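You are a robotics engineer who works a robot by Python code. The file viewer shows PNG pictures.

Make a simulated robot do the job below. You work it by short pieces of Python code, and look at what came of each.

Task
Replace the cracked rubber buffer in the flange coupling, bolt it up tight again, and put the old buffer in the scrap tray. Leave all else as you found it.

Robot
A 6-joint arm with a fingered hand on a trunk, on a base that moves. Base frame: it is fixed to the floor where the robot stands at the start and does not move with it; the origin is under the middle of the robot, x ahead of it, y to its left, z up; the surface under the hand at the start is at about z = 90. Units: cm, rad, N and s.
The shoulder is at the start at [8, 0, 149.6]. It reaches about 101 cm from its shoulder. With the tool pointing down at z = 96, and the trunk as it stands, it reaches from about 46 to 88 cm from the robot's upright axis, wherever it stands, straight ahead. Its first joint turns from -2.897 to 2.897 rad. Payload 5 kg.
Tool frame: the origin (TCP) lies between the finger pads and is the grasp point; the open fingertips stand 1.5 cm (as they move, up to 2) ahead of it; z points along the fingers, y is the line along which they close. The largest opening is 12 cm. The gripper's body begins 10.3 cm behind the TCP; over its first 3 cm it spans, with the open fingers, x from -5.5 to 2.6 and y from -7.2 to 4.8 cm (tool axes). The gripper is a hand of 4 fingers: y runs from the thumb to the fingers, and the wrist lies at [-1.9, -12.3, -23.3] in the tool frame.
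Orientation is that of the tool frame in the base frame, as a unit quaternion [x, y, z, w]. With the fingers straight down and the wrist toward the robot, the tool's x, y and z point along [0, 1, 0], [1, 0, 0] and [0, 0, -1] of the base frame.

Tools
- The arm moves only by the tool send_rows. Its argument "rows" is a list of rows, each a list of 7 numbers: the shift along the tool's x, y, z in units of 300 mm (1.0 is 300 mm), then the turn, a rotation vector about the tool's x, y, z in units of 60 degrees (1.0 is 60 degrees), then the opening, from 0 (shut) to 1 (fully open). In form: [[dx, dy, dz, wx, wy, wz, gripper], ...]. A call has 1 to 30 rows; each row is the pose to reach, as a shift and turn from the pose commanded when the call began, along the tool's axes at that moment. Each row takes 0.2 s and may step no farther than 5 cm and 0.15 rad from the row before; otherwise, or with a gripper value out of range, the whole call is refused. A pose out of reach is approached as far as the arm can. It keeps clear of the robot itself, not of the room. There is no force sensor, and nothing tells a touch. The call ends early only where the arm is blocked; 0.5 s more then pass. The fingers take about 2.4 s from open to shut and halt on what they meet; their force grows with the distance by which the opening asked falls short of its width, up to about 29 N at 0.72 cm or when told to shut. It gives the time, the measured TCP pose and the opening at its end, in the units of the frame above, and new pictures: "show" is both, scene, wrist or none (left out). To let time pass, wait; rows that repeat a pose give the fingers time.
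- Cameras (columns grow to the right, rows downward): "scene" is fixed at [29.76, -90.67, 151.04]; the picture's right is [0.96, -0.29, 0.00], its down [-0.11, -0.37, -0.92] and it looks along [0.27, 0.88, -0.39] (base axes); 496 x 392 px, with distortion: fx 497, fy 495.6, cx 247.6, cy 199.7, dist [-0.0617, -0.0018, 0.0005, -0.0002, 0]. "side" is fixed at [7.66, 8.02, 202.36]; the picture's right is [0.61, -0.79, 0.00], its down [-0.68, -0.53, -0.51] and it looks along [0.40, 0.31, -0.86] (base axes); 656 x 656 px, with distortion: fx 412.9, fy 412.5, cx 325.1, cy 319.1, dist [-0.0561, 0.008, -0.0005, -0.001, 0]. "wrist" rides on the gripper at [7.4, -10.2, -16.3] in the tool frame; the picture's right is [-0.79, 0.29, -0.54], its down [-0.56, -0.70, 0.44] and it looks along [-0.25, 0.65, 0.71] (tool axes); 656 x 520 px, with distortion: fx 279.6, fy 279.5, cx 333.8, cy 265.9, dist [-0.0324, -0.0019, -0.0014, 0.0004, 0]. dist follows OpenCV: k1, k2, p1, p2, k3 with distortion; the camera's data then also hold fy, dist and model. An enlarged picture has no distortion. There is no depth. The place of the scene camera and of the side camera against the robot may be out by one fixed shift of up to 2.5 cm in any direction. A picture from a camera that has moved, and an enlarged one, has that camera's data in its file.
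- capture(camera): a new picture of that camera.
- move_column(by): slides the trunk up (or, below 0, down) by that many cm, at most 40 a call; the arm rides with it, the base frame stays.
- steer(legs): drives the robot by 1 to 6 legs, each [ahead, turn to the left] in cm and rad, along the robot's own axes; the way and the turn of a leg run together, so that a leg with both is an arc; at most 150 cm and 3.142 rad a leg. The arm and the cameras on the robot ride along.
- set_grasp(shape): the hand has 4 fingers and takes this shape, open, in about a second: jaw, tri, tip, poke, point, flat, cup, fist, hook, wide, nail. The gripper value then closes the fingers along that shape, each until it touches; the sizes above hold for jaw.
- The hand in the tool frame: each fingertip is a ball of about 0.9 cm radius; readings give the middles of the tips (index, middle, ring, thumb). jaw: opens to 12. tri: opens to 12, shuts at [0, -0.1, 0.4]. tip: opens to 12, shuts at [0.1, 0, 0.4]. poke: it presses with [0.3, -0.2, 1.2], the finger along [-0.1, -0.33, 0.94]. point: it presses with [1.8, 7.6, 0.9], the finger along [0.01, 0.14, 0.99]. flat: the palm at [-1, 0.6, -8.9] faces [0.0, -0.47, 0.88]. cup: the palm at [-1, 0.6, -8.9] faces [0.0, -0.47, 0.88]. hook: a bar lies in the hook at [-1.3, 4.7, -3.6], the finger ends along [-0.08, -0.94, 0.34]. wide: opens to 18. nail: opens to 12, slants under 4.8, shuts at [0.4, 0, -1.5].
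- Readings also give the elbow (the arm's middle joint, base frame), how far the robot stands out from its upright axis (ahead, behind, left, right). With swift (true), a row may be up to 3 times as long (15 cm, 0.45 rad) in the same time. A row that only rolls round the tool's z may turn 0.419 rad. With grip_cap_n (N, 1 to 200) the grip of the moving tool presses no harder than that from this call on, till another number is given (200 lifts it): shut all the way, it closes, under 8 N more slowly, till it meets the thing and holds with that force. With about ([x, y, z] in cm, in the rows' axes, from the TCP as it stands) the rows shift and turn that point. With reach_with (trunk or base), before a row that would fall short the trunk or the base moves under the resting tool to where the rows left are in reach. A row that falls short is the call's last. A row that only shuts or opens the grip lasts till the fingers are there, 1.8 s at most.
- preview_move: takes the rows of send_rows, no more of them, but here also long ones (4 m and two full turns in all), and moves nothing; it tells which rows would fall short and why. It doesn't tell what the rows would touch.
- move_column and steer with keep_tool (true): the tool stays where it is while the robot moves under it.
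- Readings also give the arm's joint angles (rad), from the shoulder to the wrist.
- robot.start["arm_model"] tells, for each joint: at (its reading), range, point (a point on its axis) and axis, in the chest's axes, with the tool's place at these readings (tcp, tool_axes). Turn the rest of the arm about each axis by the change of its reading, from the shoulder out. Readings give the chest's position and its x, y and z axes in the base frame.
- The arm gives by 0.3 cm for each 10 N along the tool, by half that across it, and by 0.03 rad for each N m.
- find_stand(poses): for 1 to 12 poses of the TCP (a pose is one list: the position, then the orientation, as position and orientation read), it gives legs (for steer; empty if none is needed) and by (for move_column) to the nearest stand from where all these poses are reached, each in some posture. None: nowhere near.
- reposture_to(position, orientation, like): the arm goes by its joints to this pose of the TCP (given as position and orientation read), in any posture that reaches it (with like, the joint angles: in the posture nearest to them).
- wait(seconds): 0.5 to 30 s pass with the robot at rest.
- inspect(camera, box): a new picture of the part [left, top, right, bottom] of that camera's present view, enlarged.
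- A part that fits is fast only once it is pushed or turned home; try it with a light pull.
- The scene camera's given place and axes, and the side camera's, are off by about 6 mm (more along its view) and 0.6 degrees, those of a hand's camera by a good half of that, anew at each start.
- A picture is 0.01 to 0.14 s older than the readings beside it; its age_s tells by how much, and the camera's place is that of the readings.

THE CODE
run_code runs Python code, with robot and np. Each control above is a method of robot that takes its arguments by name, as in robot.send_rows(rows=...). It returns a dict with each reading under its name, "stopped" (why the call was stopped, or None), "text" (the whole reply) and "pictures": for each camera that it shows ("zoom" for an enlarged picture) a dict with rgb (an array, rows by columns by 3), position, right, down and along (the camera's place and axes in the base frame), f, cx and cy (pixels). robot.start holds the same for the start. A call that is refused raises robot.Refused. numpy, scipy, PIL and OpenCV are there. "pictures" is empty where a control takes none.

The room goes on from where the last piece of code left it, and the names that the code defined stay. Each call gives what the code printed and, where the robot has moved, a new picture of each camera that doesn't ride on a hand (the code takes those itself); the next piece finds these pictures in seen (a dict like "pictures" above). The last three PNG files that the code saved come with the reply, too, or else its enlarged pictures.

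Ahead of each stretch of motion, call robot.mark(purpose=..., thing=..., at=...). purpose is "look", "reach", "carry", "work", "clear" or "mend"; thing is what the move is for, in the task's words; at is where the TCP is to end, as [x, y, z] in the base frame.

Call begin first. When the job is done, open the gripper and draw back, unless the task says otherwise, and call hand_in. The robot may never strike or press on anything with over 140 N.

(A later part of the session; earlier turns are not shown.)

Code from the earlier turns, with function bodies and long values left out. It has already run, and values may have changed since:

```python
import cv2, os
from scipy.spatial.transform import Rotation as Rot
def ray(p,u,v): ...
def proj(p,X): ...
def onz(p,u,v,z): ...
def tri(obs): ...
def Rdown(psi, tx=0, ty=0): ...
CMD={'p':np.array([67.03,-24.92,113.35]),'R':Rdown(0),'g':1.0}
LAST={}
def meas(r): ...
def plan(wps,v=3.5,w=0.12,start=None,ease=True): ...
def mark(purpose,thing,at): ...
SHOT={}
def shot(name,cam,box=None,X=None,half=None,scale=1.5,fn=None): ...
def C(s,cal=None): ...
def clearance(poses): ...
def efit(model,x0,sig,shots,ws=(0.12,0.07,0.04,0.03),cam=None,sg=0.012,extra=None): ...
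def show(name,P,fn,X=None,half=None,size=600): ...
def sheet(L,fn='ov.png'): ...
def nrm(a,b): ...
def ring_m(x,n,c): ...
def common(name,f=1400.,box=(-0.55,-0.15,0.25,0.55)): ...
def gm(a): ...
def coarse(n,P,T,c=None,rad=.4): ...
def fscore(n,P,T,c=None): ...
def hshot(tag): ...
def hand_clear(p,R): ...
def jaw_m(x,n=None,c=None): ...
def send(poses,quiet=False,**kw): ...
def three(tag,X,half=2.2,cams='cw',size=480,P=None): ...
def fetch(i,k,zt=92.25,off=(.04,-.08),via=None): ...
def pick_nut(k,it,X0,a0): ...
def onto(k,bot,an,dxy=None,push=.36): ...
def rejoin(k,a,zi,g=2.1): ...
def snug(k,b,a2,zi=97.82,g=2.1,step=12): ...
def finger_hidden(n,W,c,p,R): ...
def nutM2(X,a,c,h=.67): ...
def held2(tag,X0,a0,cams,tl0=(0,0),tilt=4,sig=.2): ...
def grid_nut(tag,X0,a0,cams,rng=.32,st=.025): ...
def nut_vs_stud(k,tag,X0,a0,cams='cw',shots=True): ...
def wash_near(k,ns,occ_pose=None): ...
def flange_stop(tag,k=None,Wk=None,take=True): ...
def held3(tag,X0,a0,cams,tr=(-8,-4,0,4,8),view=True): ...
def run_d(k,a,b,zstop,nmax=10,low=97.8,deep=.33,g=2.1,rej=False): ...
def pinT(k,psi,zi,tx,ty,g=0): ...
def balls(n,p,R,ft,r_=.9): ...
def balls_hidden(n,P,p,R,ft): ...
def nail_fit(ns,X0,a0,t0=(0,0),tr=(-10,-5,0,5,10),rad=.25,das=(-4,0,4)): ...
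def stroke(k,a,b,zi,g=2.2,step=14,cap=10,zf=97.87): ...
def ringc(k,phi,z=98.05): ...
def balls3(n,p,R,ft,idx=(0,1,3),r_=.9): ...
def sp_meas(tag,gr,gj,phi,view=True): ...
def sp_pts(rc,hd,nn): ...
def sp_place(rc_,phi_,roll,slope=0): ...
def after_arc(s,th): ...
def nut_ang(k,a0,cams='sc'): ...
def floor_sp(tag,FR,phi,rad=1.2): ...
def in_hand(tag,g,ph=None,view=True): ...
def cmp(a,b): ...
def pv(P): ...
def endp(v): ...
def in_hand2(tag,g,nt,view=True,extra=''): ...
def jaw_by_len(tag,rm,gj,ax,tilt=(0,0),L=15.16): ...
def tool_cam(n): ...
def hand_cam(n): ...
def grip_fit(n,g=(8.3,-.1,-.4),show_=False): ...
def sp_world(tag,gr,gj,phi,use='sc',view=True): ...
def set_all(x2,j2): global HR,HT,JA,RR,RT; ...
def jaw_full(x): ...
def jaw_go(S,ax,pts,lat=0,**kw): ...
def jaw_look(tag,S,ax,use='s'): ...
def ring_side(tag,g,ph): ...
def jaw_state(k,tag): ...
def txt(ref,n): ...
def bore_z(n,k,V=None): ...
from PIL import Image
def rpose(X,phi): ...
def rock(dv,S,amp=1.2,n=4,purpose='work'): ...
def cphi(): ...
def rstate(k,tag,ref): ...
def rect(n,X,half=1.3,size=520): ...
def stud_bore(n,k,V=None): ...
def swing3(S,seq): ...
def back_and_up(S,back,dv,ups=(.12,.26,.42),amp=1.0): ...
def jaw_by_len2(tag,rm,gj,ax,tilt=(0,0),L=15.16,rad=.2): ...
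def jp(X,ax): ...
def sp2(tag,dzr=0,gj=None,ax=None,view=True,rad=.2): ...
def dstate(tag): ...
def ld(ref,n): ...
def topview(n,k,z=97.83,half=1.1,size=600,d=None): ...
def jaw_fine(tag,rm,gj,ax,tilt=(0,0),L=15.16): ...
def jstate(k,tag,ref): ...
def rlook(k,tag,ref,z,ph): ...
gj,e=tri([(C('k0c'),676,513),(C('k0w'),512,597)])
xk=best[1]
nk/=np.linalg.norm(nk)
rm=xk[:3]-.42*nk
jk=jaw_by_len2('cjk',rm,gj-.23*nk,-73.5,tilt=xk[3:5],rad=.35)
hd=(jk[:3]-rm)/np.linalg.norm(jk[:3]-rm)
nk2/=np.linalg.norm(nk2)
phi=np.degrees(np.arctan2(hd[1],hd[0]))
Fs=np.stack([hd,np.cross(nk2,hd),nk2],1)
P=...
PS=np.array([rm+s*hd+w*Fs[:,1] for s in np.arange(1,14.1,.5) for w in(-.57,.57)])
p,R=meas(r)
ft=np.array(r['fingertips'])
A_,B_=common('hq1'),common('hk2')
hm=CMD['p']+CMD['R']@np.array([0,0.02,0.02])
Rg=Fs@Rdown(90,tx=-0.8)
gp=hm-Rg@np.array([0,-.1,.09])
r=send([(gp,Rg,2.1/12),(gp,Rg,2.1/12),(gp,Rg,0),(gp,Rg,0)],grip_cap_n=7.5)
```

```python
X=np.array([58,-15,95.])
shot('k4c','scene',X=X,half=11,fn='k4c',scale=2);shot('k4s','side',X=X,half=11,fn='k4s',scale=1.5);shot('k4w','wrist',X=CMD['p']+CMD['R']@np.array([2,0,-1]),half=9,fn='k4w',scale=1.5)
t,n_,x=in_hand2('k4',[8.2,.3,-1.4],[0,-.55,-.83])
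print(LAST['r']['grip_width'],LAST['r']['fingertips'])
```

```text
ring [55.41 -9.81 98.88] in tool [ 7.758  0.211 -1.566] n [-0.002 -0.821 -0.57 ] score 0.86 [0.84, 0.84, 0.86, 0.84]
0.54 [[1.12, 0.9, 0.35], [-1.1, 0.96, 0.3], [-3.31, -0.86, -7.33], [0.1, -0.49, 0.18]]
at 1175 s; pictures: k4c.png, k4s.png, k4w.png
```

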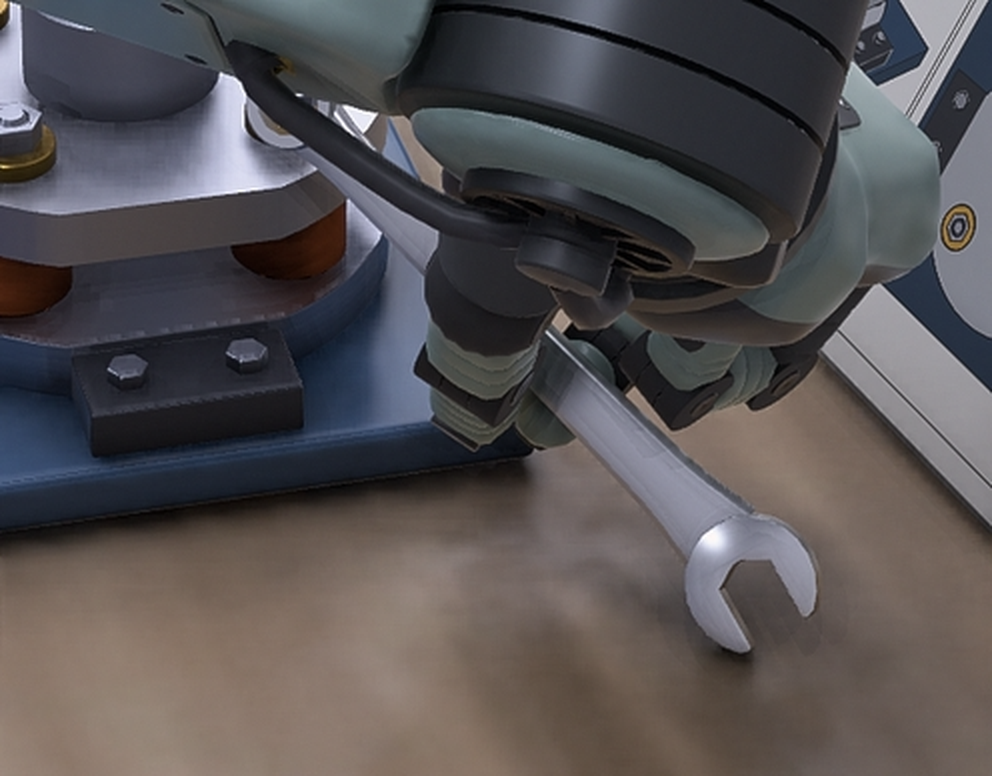

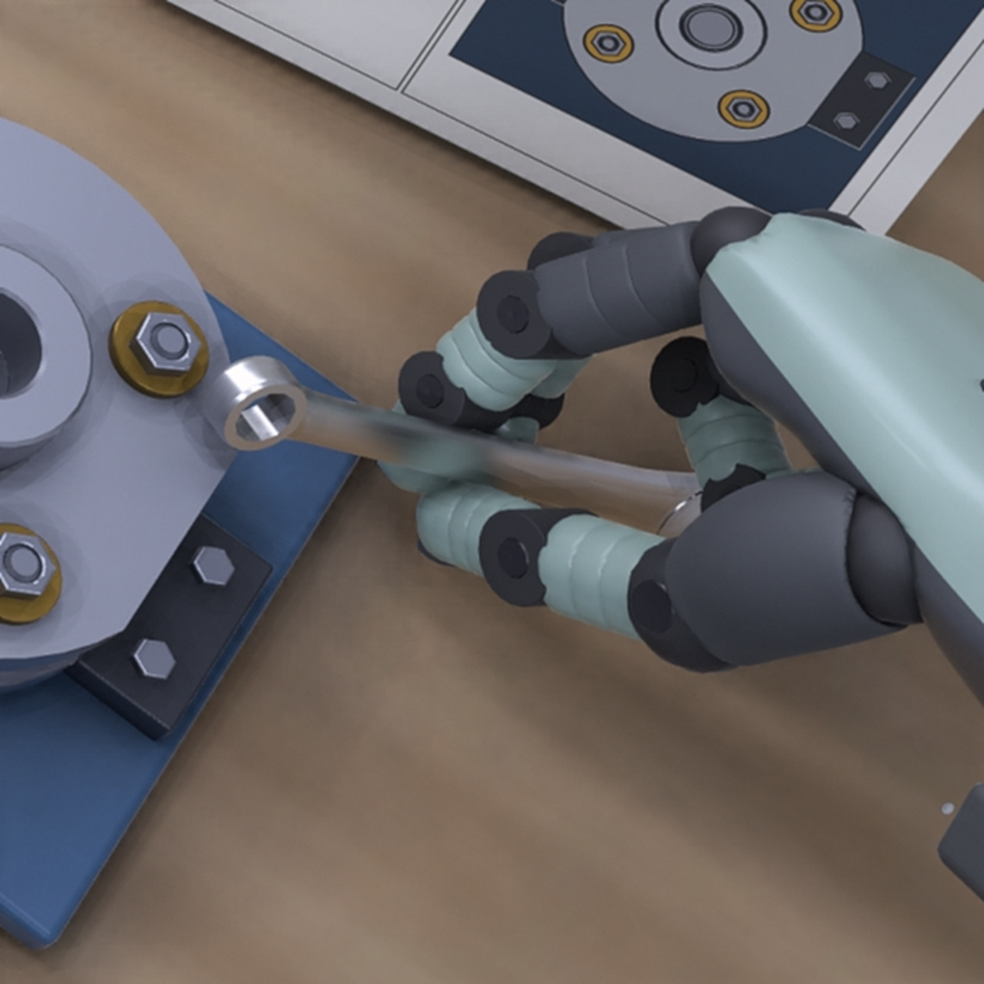

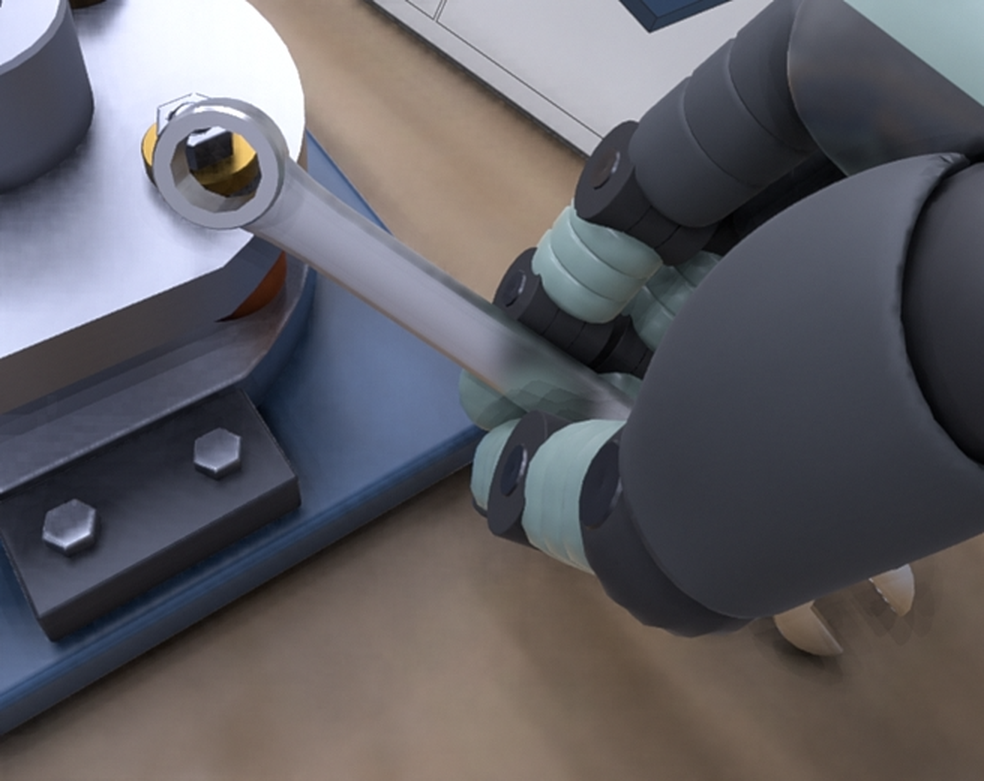

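```python
cs=C('k4s');print('flange corners',onz(cs,238,450,96.7),onz(cs,121,632,96.7))
print('clamp top',[onz(cs,*q,93.3).round(2) for q in((270,568),(163,728),(205,516))],'plate',onz(cs,358,456,91.5),onz(cs,45,940,91.5))
g2,e=tri([(C('k4s'),266,418),(C('k4w'),218,167)]);print('ring top',g2,e)
shot('sk5','side',X=g2,half=4,fn='t');shot('rk5','wrist',X=g2,half=2.6,fn='t');os.remove('t.png')
p,R=meas(LAST['r']);nw=R@n_;print('n world',nw)
cc=C('k4c');o_,d_=ray(cc,762,592);rmk=g2-.42*nw;b=d_@(o_-rmk);sq=np.sqrt(b*b-((o_-rmk)@(o_-rmk)-15.16**2));print('jaw candidates',o_+(-b-sq)*d_,o_+(-b+sq)*d_)
print('jaw low tip on bench',onz(cc,742,652,90.12),tri([(cc,742,650),(C('k4w'),835,652)]))
print('old jaw',jk[:3],'old ring mid',rm)
print('plate z',tri([(C('k4c'),530,432),(C('k4s'),358,456)]),'clamp',tri([(C('k4c'),303,375),(C('k4s'),270,568)]))
```

```text
flange corners [55.156 -9.979 96.7  ] [49.772 -9.649 96.7  ]
clamp top [array([ 54.57, -12.36,  93.3 ]), array([ 49.71, -11.95,  93.3 ]), array([ 54.75, -10.6 ,  93.3 ])] plate [ 59.088 -13.236  91.5  ] [ 44.446 -12.19   91.5  ]
ring top [55.357 -9.808 98.889] [0.11, 0.11]
n world [-0.553 -0.67   0.496]
code405:6: RuntimeWarning: invalid value encountered in sqrt
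  cc=C('k4c');o_,d_=ray(cc,762,592);rmk=g2-.42*nw;b=d_@(o_-rmk);sq=np.sqrt(b*b-((o_-rmk)@(o_-rmk)-15.16**2));print('jaw candidates',o_+(-b-sq)*d_,o_+(-b+sq)*d_)
jaw candidates [nan nan nan] [nan nan nan]
jaw low tip on bench [ 62.286 -21.096  90.12 ] (array([ 62.218, -21.426,  90.508]), [0.1, 0.1])
old jaw [ 61.91  -20.372  90.687] old ring mid [54.485 -9.103 97.594]
plate z (array([ 59.76 , -13.379,  90.944]), [0.38, 0.38]) clamp (array([ 54.774, -12.405,  93.07 ]), [0.1, 0.1])
at 1175 s; pictures: 3253_zoom.png, 3255_zoom.png
```

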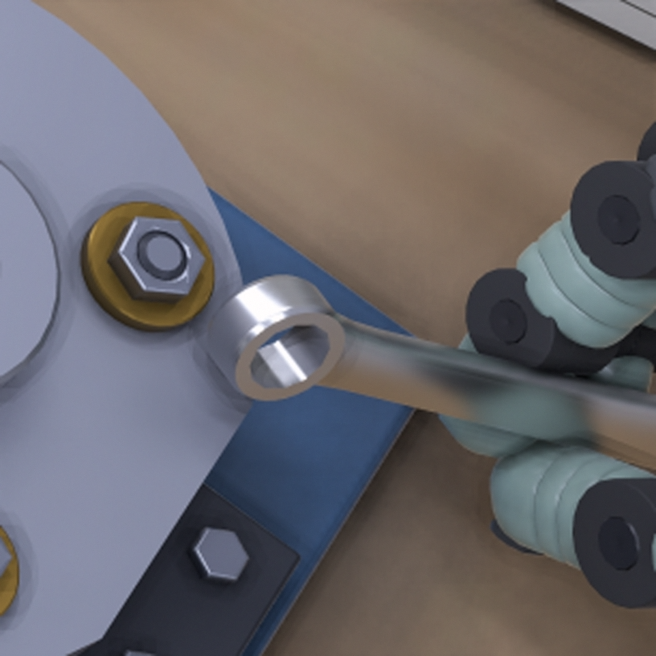

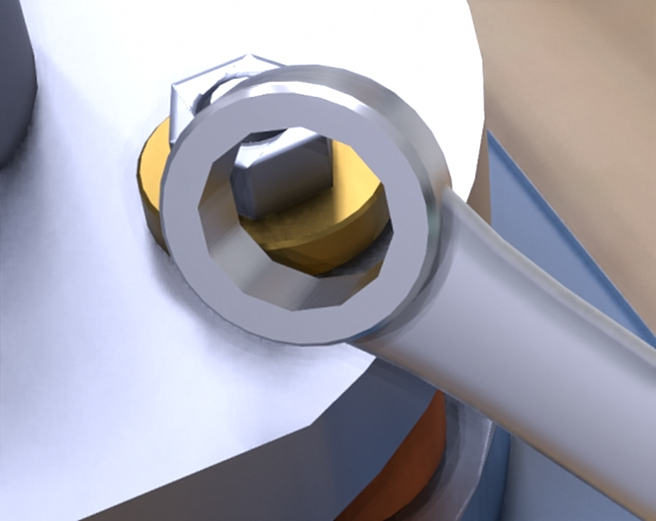

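```python
ps=CMD['p'].copy();R_=CMD['R']
P=[(ps+R_@[0,y,z],R_,g/12) for y,z,g in((0.05,0,.45),(.12,-.05,.85),(.15,-.2,.85),(.15,-.4,.85))]
mark('mend','spanner',P[-1][0]);r=send(P);print(r['fingertips'])
def look3(tag,X,half=8):
    shot(tag+'c','scene',X=X,half=half*1.3,fn='t',scale=1.5);shot(tag+'s','side',X=X,half=half*1.1,fn='t');shot(tag+'w','wrist',X=CMD['p']+CMD['R']@np.array([2,0,-.5]),half=9,fn='t');os.remove('t.png')
    sheet([cv2.resize(SHOT[tag+k]['rgb'],(int(600*SHOT[tag+k]['rgb'].shape[1]/SHOT[tag+k]['rgb'].shape[0]*.85),510),interpolation=cv2.INTER_CUBIC) for k in 'csw'])
look3('k6',np.array([58,-15,94.5]))
t,n_,x=in_hand2('k6',[7.9,0,-.8],[0,-.85,-.5])
```

```text
t 1175.8 p [ 58.88 -15.26  94.22] dp [-0.095  0.007 -0.149] drot(deg,base) [ 0.13  0.06 -0.23] yaw 32.8 grip 0.66 STOP: None
[[1.11, 1.02, 0.36], [-1.11, 1.12, 0.27], [-3.31, -0.86, -7.33], [-0.05, -0.71, 0.25]]
ring [ 55.65 -10.3   98.77] in tool [ 7.342  0.027 -1.333] n [-0.025 -0.752 -0.659] score 0.94 [0.94, 0.93, 0.49, 0.83]
at 1176 s; pictures: scene, side, ov.png
```

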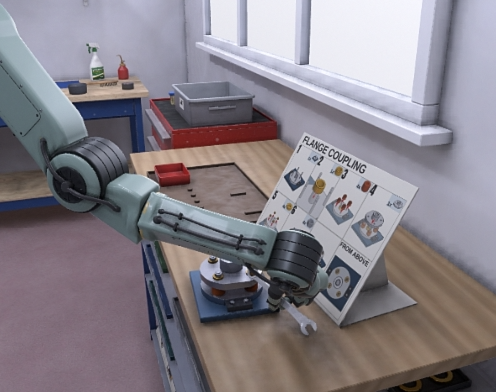

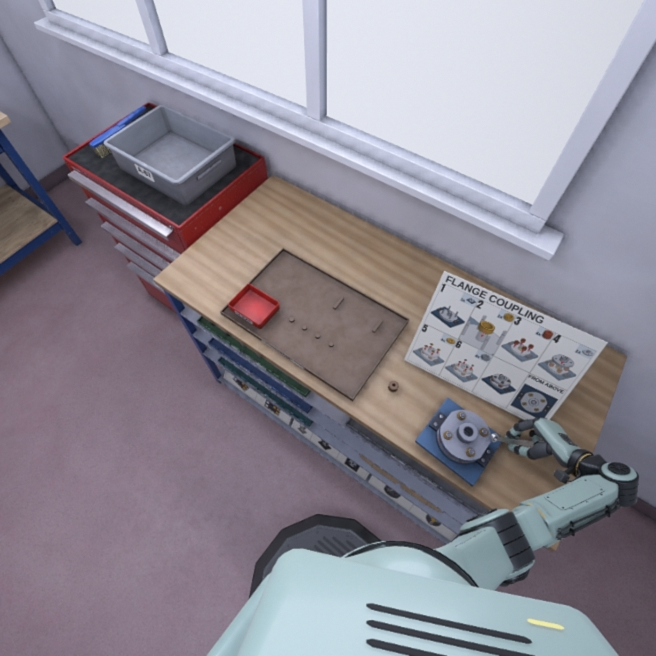

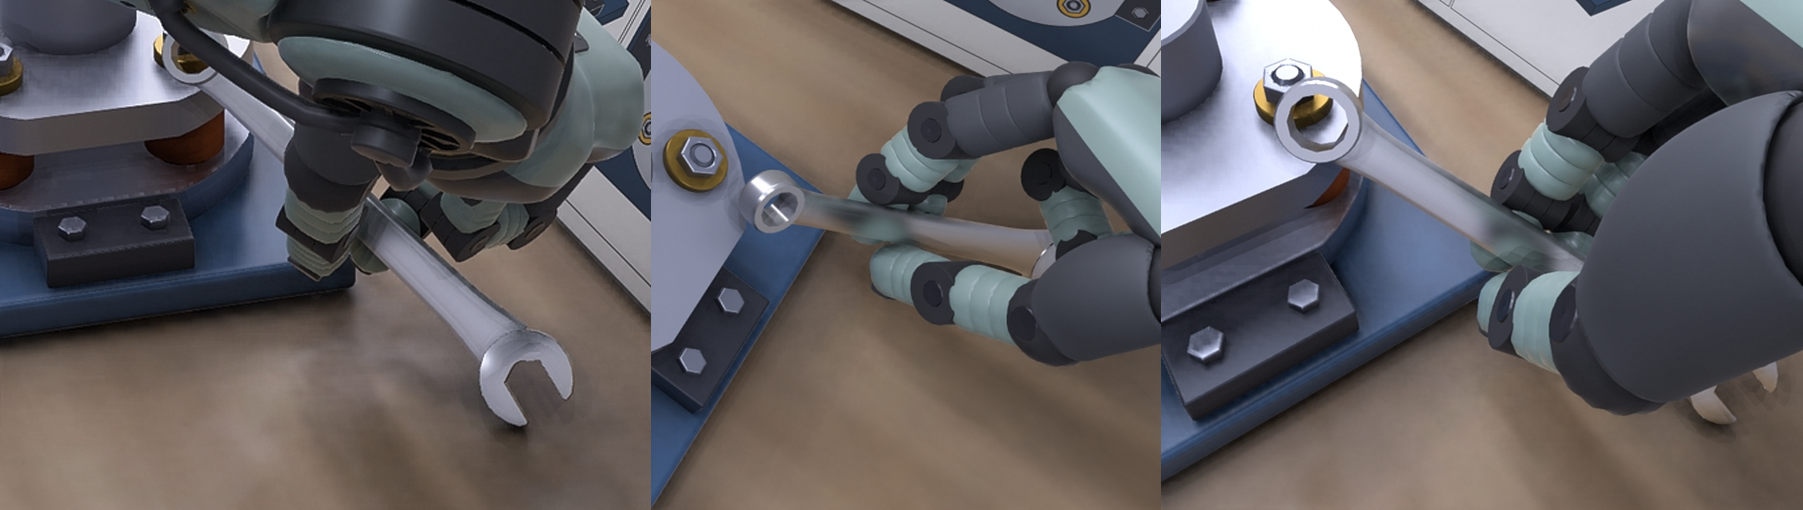

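```python
r=robot.capture(camera='scene');print({k:r[k] for k in r if k in('fingertips','grip_width','time_s')})
ps=CMD['p'].copy();R_=CMD['R'];dv=np.array([-1.05,.95,0])
P=[(ps+f*dv,R_,CMD['g']) for f in(.08,.25,.48,.72,.9,1)]
mark('mend','spanner',P[-1][0]);r=send(P);print(r['fingertips'])
look3('k7',np.array([57,-14,94.5]))
t,n_,x=in_hand2('k7',[7.3,0,-1.3],[0,-.75,-.66])
```

```text
{}
t 1177.3 p [ 57.97 -14.36  94.23] dp [ 0.045 -0.043 -0.139] drot(deg,base) [ 0.13  0.06 -0.23] yaw 32.8 grip 0.86 STOP: None
[[1.11, 1.02, 0.36], [-1.11, 1.12, 0.27], [-3.31, -0.86, -7.33], [0.05, -0.79, 0.18]]
ring [54.62 -9.86 98.22] in tool [ 6.807 -0.326 -0.992] n [-0.059 -0.758 -0.649] score 0.94 [0.94, 0.93, 0.94, 0.93]
at 1177 s; pictures: scene, side, ov.png
```

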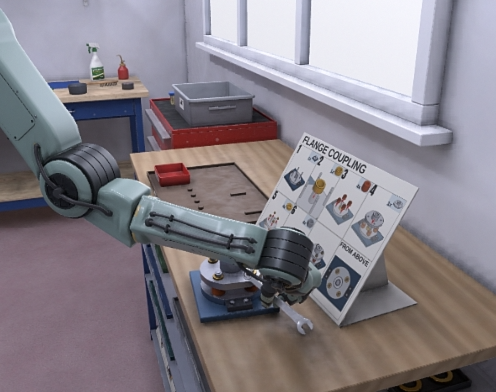

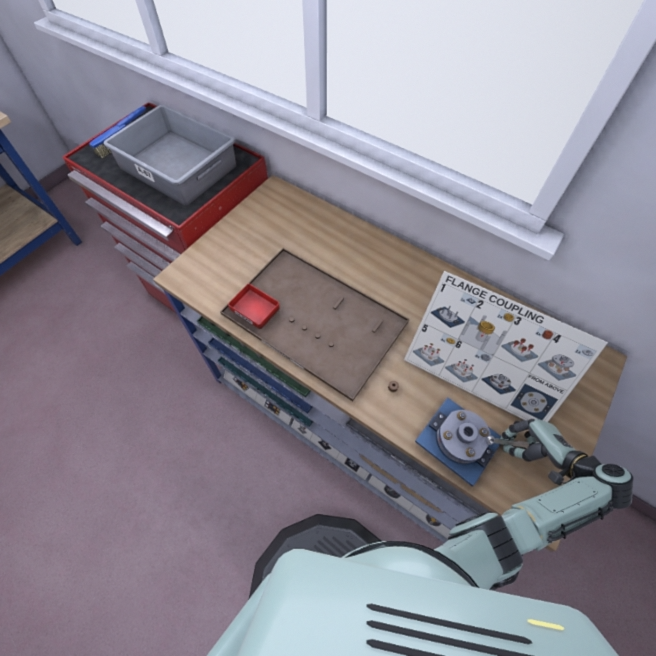

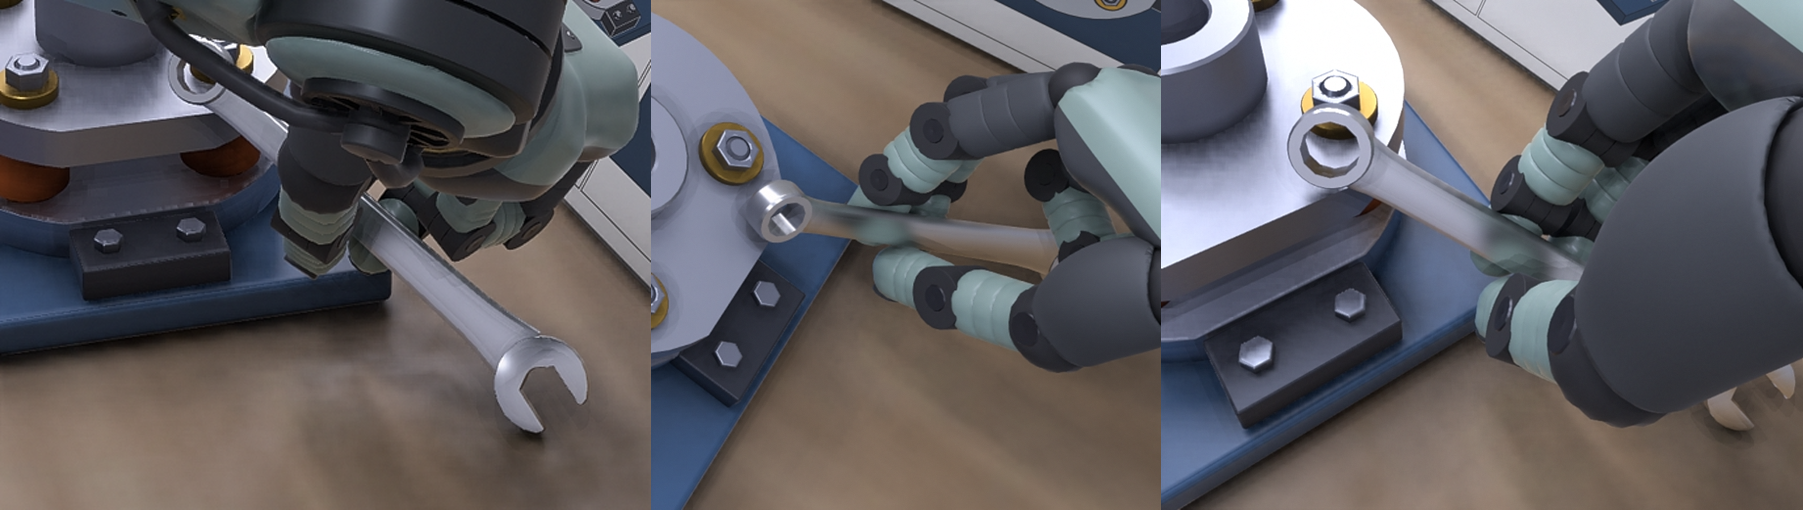

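```python
ps=CMD['p'].copy();R_=CMD['R']
P=[(ps+R_@[x_,y,z],R_,g/12) for x_,y,z,g in((.15,0,0.05,1.2),(.25,0,0,1.5),(.25,-.03,-.2,1.5),(.25,-.08,-.45,1.5))]
mark('mend','spanner',P[-1][0]);r=send(P);print(r['fingertips'])
look3('k8',np.array([57,-14,94.5]))
t,n_,x=in_hand2('k8',[6.6,-.4,-.4],[0,-.8,-.6])
```

```text
t 1178.4 p [ 57.78 -14.25  94.94] dp [-0.063  0.099  0.058] drot(deg,base) [ 0.16  0.05 -0.13] yaw 32.9 grip 1.4 STOP: None
[[1.14, 1.29, 0.31], [-1.15, 1.37, 0.23], [-3.31, -0.86, -7.33], [0.09, -1.1, 0.2]]
ring [ 54.54 -10.24  98.31] in tool [ 6.104 -0.503 -0.647] n [-0.056 -0.746 -0.664] score 0.91 [0.88, 0.88, 0.91, 0.88]
at 1178 s; pictures: scene, side, ov.png
```

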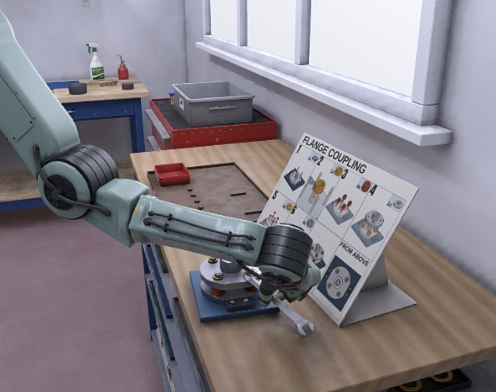

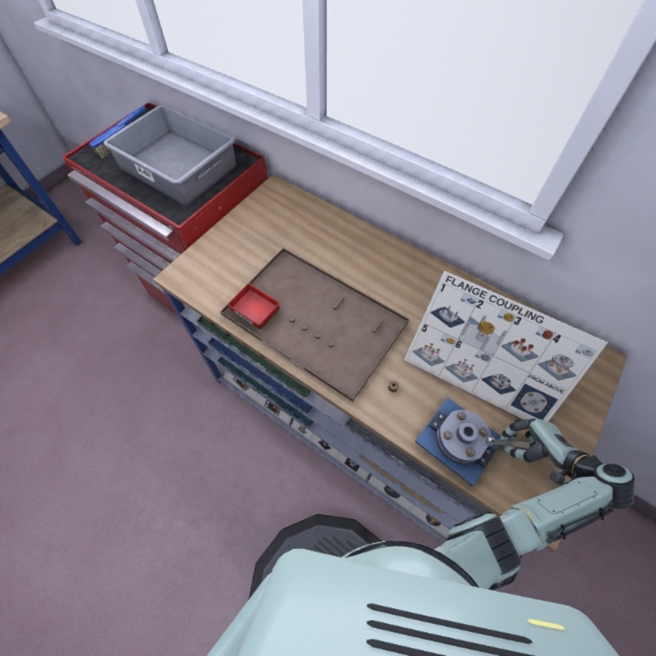

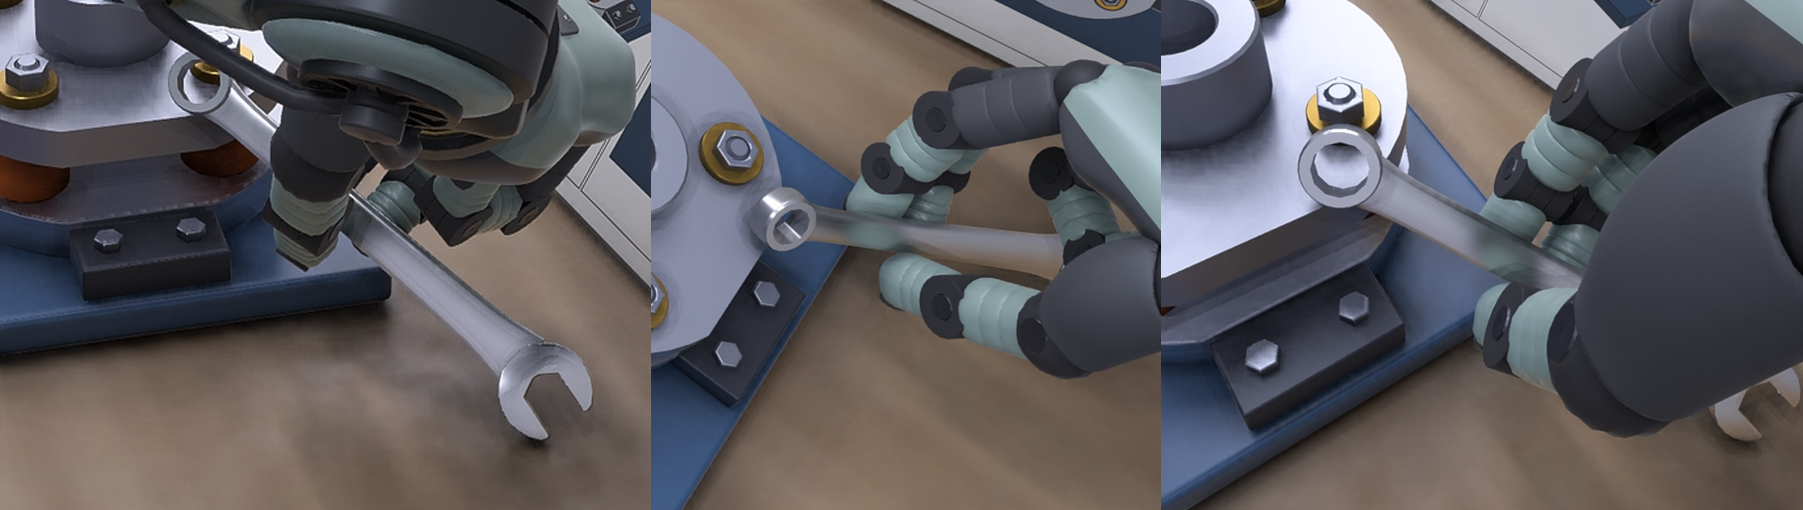

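```python
ps=CMD['p'].copy();R_=CMD['R'];dv=np.array([-.6,1.5,0])
P=[(ps+f*dv+[0,0,z],R_,CMD['g']) for f,z in((.2,0),(.55,0),(.85,-.03),(1,-.15),(1,-.32))]
mark('mend','spanner',P[-1][0]);r=send(P);print(r['fingertips'])
look3('k9',np.array([56.5,-13,94.5]))
t,n_,x=in_hand2('k9',[5.8,-.5,-.7],[0,-.75,-.66])
```

```text
t 1179.7 p [ 57.25 -12.84  94.59] dp [0.007 0.009 0.028] drot(deg,base) [0.07 0.07 0.04] yaw 33.1 grip 1.34 STOP: None
[[1.13, 1.16, 0.3], [-1.07, 1.23, 0.4], [-3.31, -0.86, -7.33], [0.1, -1.09, 0.23]]
ring [54.52 -9.86 97.75] in tool [ 4.989 -0.628 -0.993] n [ 0.208 -0.865 -0.456] score 0.4 [0.4, 0.21, 0.36, 0.39]
at 1180 s; pictures: scene, side, ov.png
```

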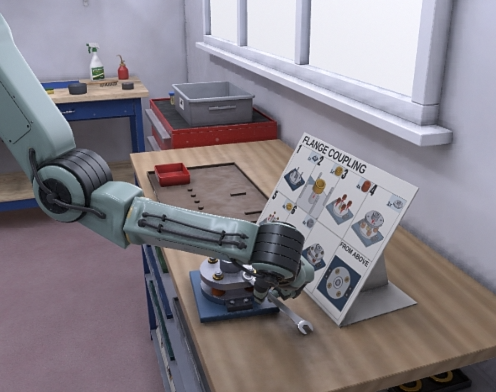

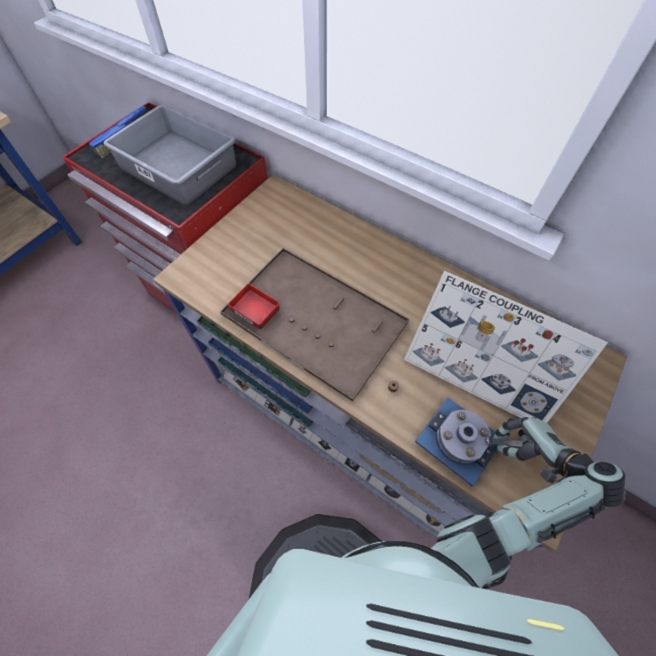

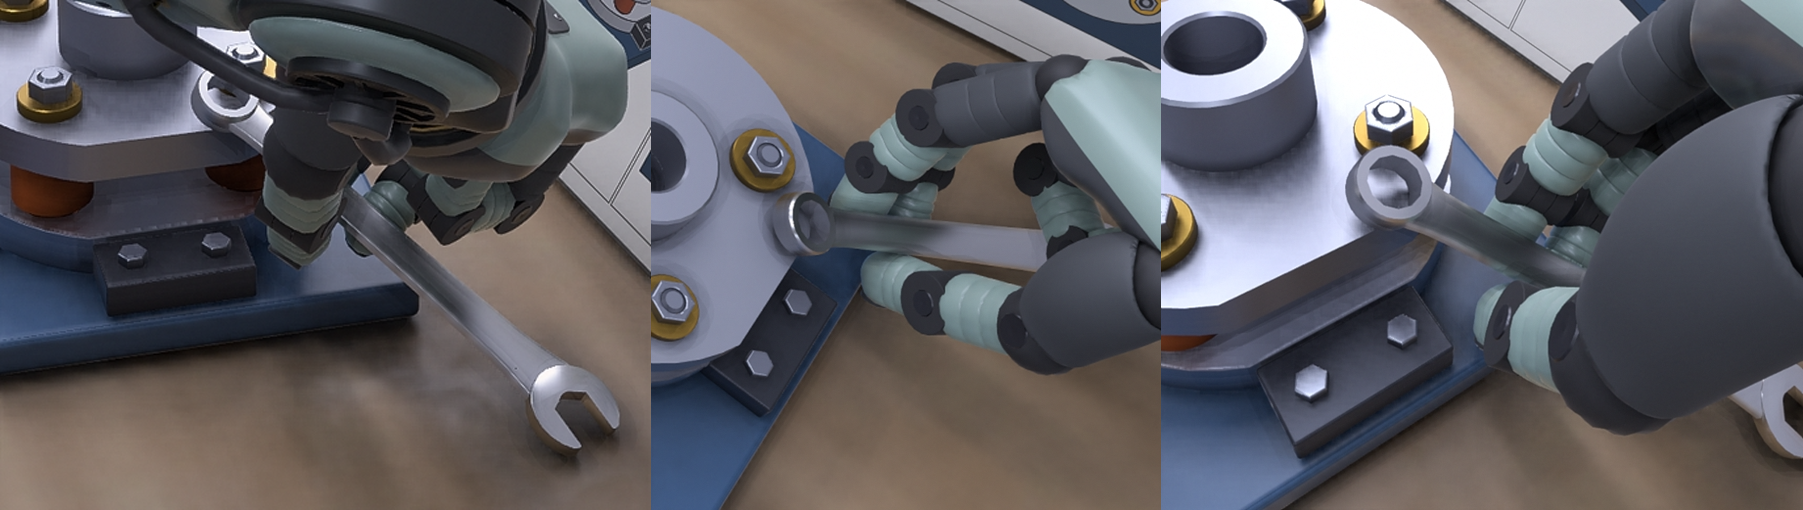

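```python
def sp_free(tag,g,gj,n0,phi,cams='sc',jaw_off=-14.3):
    for c_,nm in(('s','side'),('c','scene')): shot(c_+tag,nm,X=g,half=4,fn='t')
    shot('r'+tag,'wrist',X=g,half=2.6,fn='t');shot('cj'+tag,'scene',X=gj,half=4,fn='t');os.remove('t.png')
    hd0=(gj-g)/np.linalg.norm(gj-g);best=None;ns=[c_+tag for c_ in cams]
    for dr in(-10,0,10):
        nn=Rot.from_rotvec(hd0*np.radians(dr)).apply(n0);x=np.r_[g,np.degrees(nn[:2]/nn[2]),phi,.746,1.023]
        obs=[(C(n),*proj(C(n),x[:3]+coarse(n,*ring_m(x,0,0),rad=.6)[0])[0]) for n in ns];x[:3],e=tri(obs)
        for _ in range(2): x,sd=efit(ring_m,x,[.15,.15,.15,8,8,8,.0005,.0005],ns,ws=(.12,.07,.04,.03))
        sc=[fscore(n,*ring_m(x,0,0)) for n in ns]
        if best is None or sum(sc)>best[0]: best=(sum(sc),x,sc)
    x=best[1];n=nrm(x[3],x[4]);n/=np.linalg.norm(n);rm=x[:3]-.42*n;print('ring top',x[:3].round(3),'n',n.round(3),best[2])
    j=jaw_by_len2('cj'+tag,rm,gj,phi+jaw_off,tilt=x[3:5],rad=.7);hd=(j[:3]-rm)/15.16;print('hd',hd.round(3),'n.hd %.3f'%(n@hd))
    sheet([show(k+tag,ring_m(x,0,0)[0],None,X=x[:3]-[0,0,.3],half=1.8,size=480) for k in 'rsc']+[show('cj'+tag,jaw_m(j)[0],None,X=j[:3],half=2,size=480)])
    n=n-hd*(n@hd);n/=np.linalg.norm(n);return x,j,rm,hd,n
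xk,jk,rm,hd,nk2=sp_free('k10',np.array([54.5,-9.5,97.9]),np.array([62.0,-20.5,90.7]),np.array([.25,-.38,.89]),-56)
print('lowest rim point',xk[:3]-.845*nk2+1.02*hd,'edge y',-9.979+(55.156-54.9)*.0613)
p,R=meas(LAST['r']);print('in tool: ring mid',R.T@(rm-p),'hd',R.T@hd,'n',R.T@nk2)
```

```text
ring top [54.762 -9.719 97.895] n [ 0.18  -0.419  0.89 ] [0.7, 0.62]
jaw [ 62.374 -21.343  91.911  10.55  -27.321 -68.983] 0.62 handle dir -56.9
hd [ 0.507 -0.778 -0.37 ] n.hd 0.088
lowest rim point [ 55.165 -10.215  96.735] edge y -9.9633072
in tool: ring mid [ 5.044 -0.314 -0.709] hd [-0.995 -0.004 -0.095] n [ 0.095 -0.068 -0.993]
at 1180 s; pictures: ov.png
```

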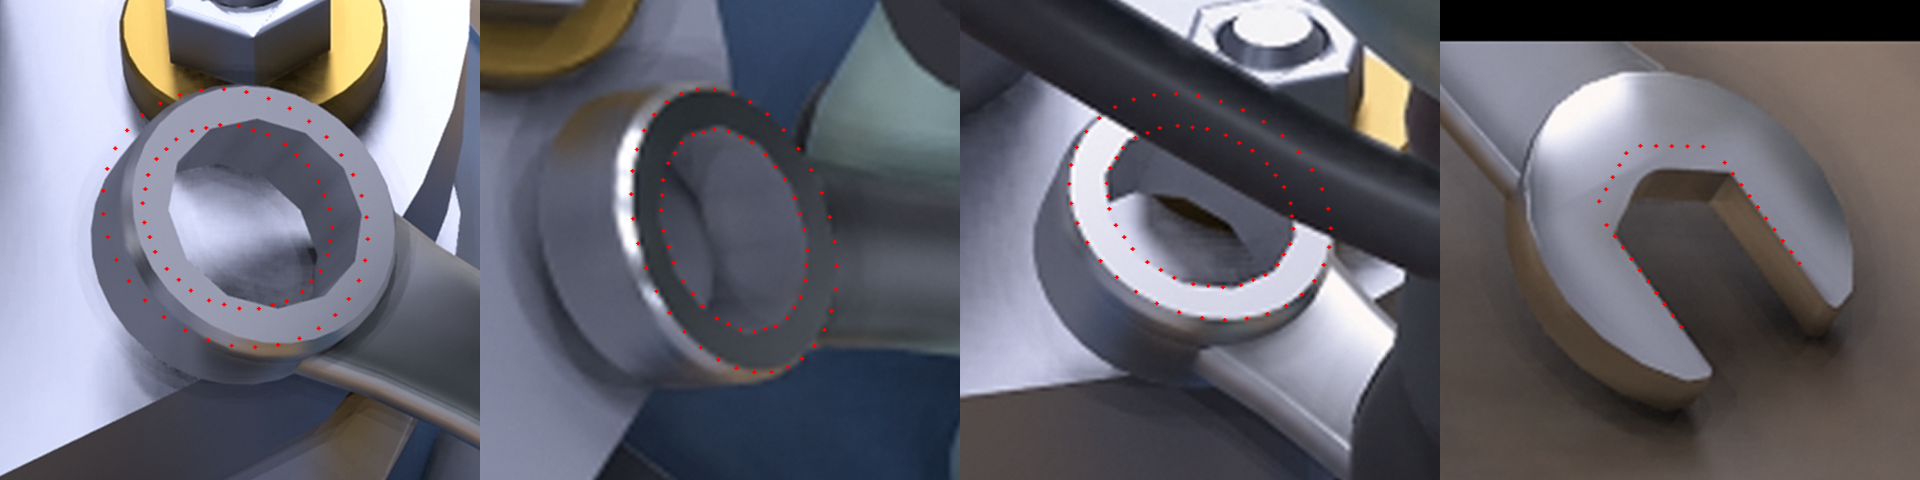

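```python
def jaw_by_z(tag,gj,ax,tilt,z,rad=.5):
    x=np.r_[gj,tilt,ax];d,sc=coarse(tag,*jaw_m(x),rad=rad);x[:3]+=d
    x,_=efit(jaw_m,x,[.1,.1,.1,1,2,3],[tag],ws=(.08,.05,.03));c=C(tag);x[:3]=onz(c,*proj(c,x[:3])[0],z);print('jaw',x.round(3),fscore(tag,*jaw_m(x)));return x
c=C('cjk10');gj=onz(c,*proj(c,jk[:3]+.3*hd)[0],90.69)
jk=jaw_by_z('cjk10',gj,-70,xk[3:5],90.69,rad=.15);print('len',np.linalg.norm(jk[:3]-rm))
hd=(jk[:3]-rm)/np.linalg.norm(jk[:3]-rm);n=nrm(xk[3],xk[4]);n/=np.linalg.norm(n);print('n.hd',n@hd);nk2=n-hd*(n@hd);nk2/=np.linalg.norm(nk2)
print('in tool: ring mid',R.T@(rm-p),'hd',R.T@hd,'n',R.T@nk2)
for n_ in ['h20','h24','h36','h41','h49','h54','h58','hq1','hq2']:
    grip_fit(n_)
Image.fromarray(show('cjk10',jaw_m(jk)[0],None,X=jk[:3],half=2,size=600)).save('ov.png')
```

```text
jaw [ 63.051 -20.205  90.69   10.175 -28.137 -68.88 ] 1.0
len 15.17659982852521
n.hd -0.006777974958536111
in tool: ring mid [ 5.044 -0.314 -0.709] hd [-0.997  0.073 -0.005] n [ 0.    -0.067 -0.998]
h20 ring [ 8.83 -0.25 -0.31] pitch(ring down +) -1.2 roll(n to thumb +) -2.5 mid at x=0: 0.30 score 1.00
h24 ring [ 8.72 -0.22 -0.44] pitch(ring down +) -2.0 roll(n to thumb +) -2.0 mid at x=0: 0.29 score 0.91
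h36 ring [ 8.32  0.09 -0.63] pitch(ring down +) -4.4 roll(n to thumb +) -2.5 mid at x=0: 0.44 score 0.74
h41 ring [ 8.28  0.19 -0.67] pitch(ring down +) -5.1 roll(n to thumb +) -1.3 mid at x=0: 0.49 score 0.94
h49 ring [ 8.31 -0.17 -0.51] pitch(ring down +) -0.9 roll(n to thumb +) -2.5 mid at x=0: 0.04 score 1.00
h54 ring [ 8.36 -0.11 -0.56] pitch(ring down +) -1.2 roll(n to thumb +) -1.3 mid at x=0: 0.04 score 1.00
h58 ring [ 8.36  0.08 -0.3 ] pitch(ring down +) -0.1 roll(n to thumb +) -1.6 mid at x=0: 0.13 score 1.00
hq1 ring [ 8.23 -0.18 -0.27] pitch(ring down +) 0.1 roll(n to thumb +) -0.5 mid at x=0: 0.12 score 1.00
hq2 ring [ 8.21 -0.17 -0.23] pitch(ring down +) 0.4 roll(n to thumb +) -2.3 mid at x=0: 0.14 score 0.99
at 1180 s; pictures: ov.png
```

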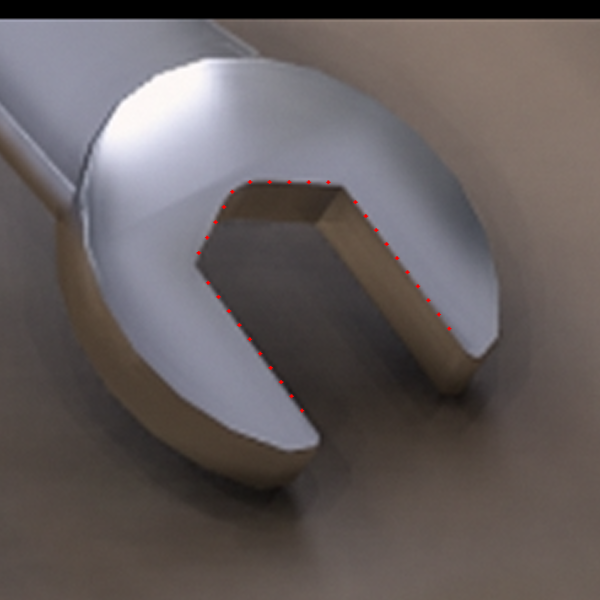

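```python
Fs=np.stack([hd,np.cross(nk2,hd),nk2],1);Rg=Fs@Rdown(90,tx=-2.2)
gp=rm+8.25*hd-Rg@np.array([0,-.1,.2]);ps=CMD['p'].copy();Rs_=CMD['R'].copy();rv=Rot.from_matrix(Rg@Rs_.T).as_rotvec()
P=[(ps-Rs_@[0,0,-.08],Rs_,2.0/12)]
for f,fz,g_ in((.06,0,2.6),(.22,.1,2.7),(.48,.35,2.7),(.74,.65,2.6),(.92,.9,2.4),(1,1,2.2),(1,1,2.2)):
    d=gp-ps;dn=(d@nk2)*nk2;P.append((ps+f*(d-dn)+fz*dn,Rot.from_rotvec(rv*f).as_matrix()@Rs_,g_/12))
print(pv(P),[hand_clear(p_,R_) for p_,R_,_ in P]);clearance(P[-1:])
mark('mend','spanner',gp);r=send(P);print(r['fingertips'])
hshot('k11');xg=grip_fit('hk11',g=(8.25,-.1,-.25));cmp('hq1','hk11')
```

```text
every row is in reach [np.float64(4.83), np.float64(4.77), np.float64(4.57), np.float64(4.28), np.float64(4.02), np.float64(3.86), np.float64(3.78), np.float64(3.78)]
clear wrist/hand/cam [22.143  0.542 25.499] ik err 0.0 q end [ 0.627  0.583  0.     0.741  0.891 -1.52  -1.234]
t 1182.2 p [ 59.38 -15.45  93.96] dp [ 0.034 -0.078 -0.038] drot(deg,base) [-0.13  0.05 -0.04] yaw 34.0 grip 2.13 STOP: None
[[1.21, 2.03, 0.48], [-1.11, 2.0, 0.43], [-3.3, -0.82, -6.53], [0.02, -2.05, 0.33]]
hk11 ring [ 8.17  0.02 -0.34] pitch(ring down +) 0.8 roll(n to thumb +) -1.3 mid at x=0: -0.03 score 0.96
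at 1182 s; pictures: scene, side, ov.png
```

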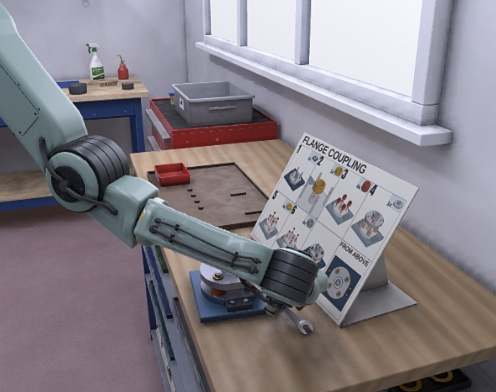

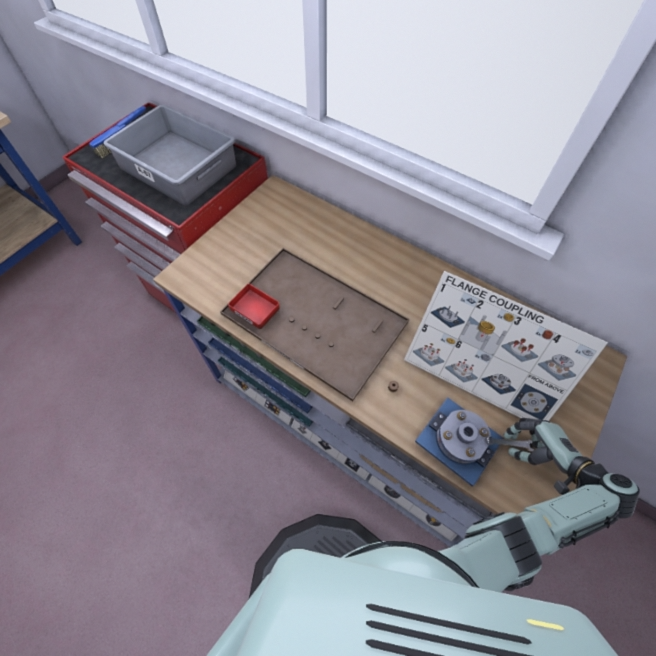

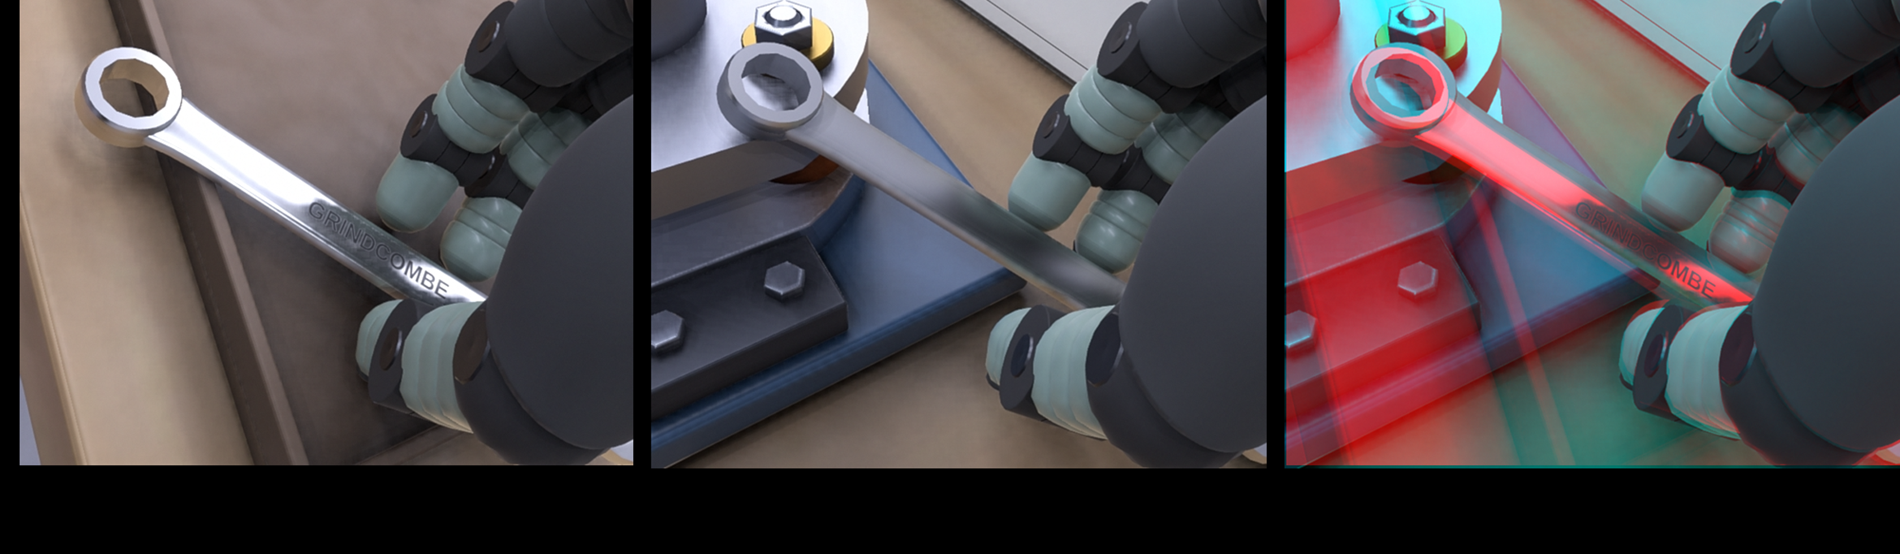

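```python
gp=gp+Rg@np.array([-.05,.1,-.21])
mark('mend','spanner',gp);r=send([(gp,Rg,2.2/12)]*2);print(r['fingertips'])
hshot('k12');xg=grip_fit('hk12',g=(8.25,-.1,-.15));cmp('hq1','hk12')
hshot('k13');xg=grip_fit('hk13',g=(8.25,-.1,-.15))
```

```text
t 1182.9 p [ 59.46 -15.48  94.31] dp [-0.028 -0.034  0.135] drot(deg,base) [-0.13  0.05 -0.04] yaw 34.0 grip 2.12 STOP: None
[[1.19, 2.01, 0.52], [-1.11, 2.0, 0.43], [-3.3, -0.82, -6.53], [0.02, -2.05, 0.33]]
hk12 ring [ 8.23 -0.07 -0.08] pitch(ring down +) 0.7 roll(n to thumb +) -1.3 mid at x=0: 0.24 score 0.94
hk13 ring [ 8.23 -0.07 -0.08] pitch(ring down +) 0.7 roll(n to thumb +) -1.3 mid at x=0: 0.24 score 0.95
at 1183 s; pictures: scene, side, ov.png
```

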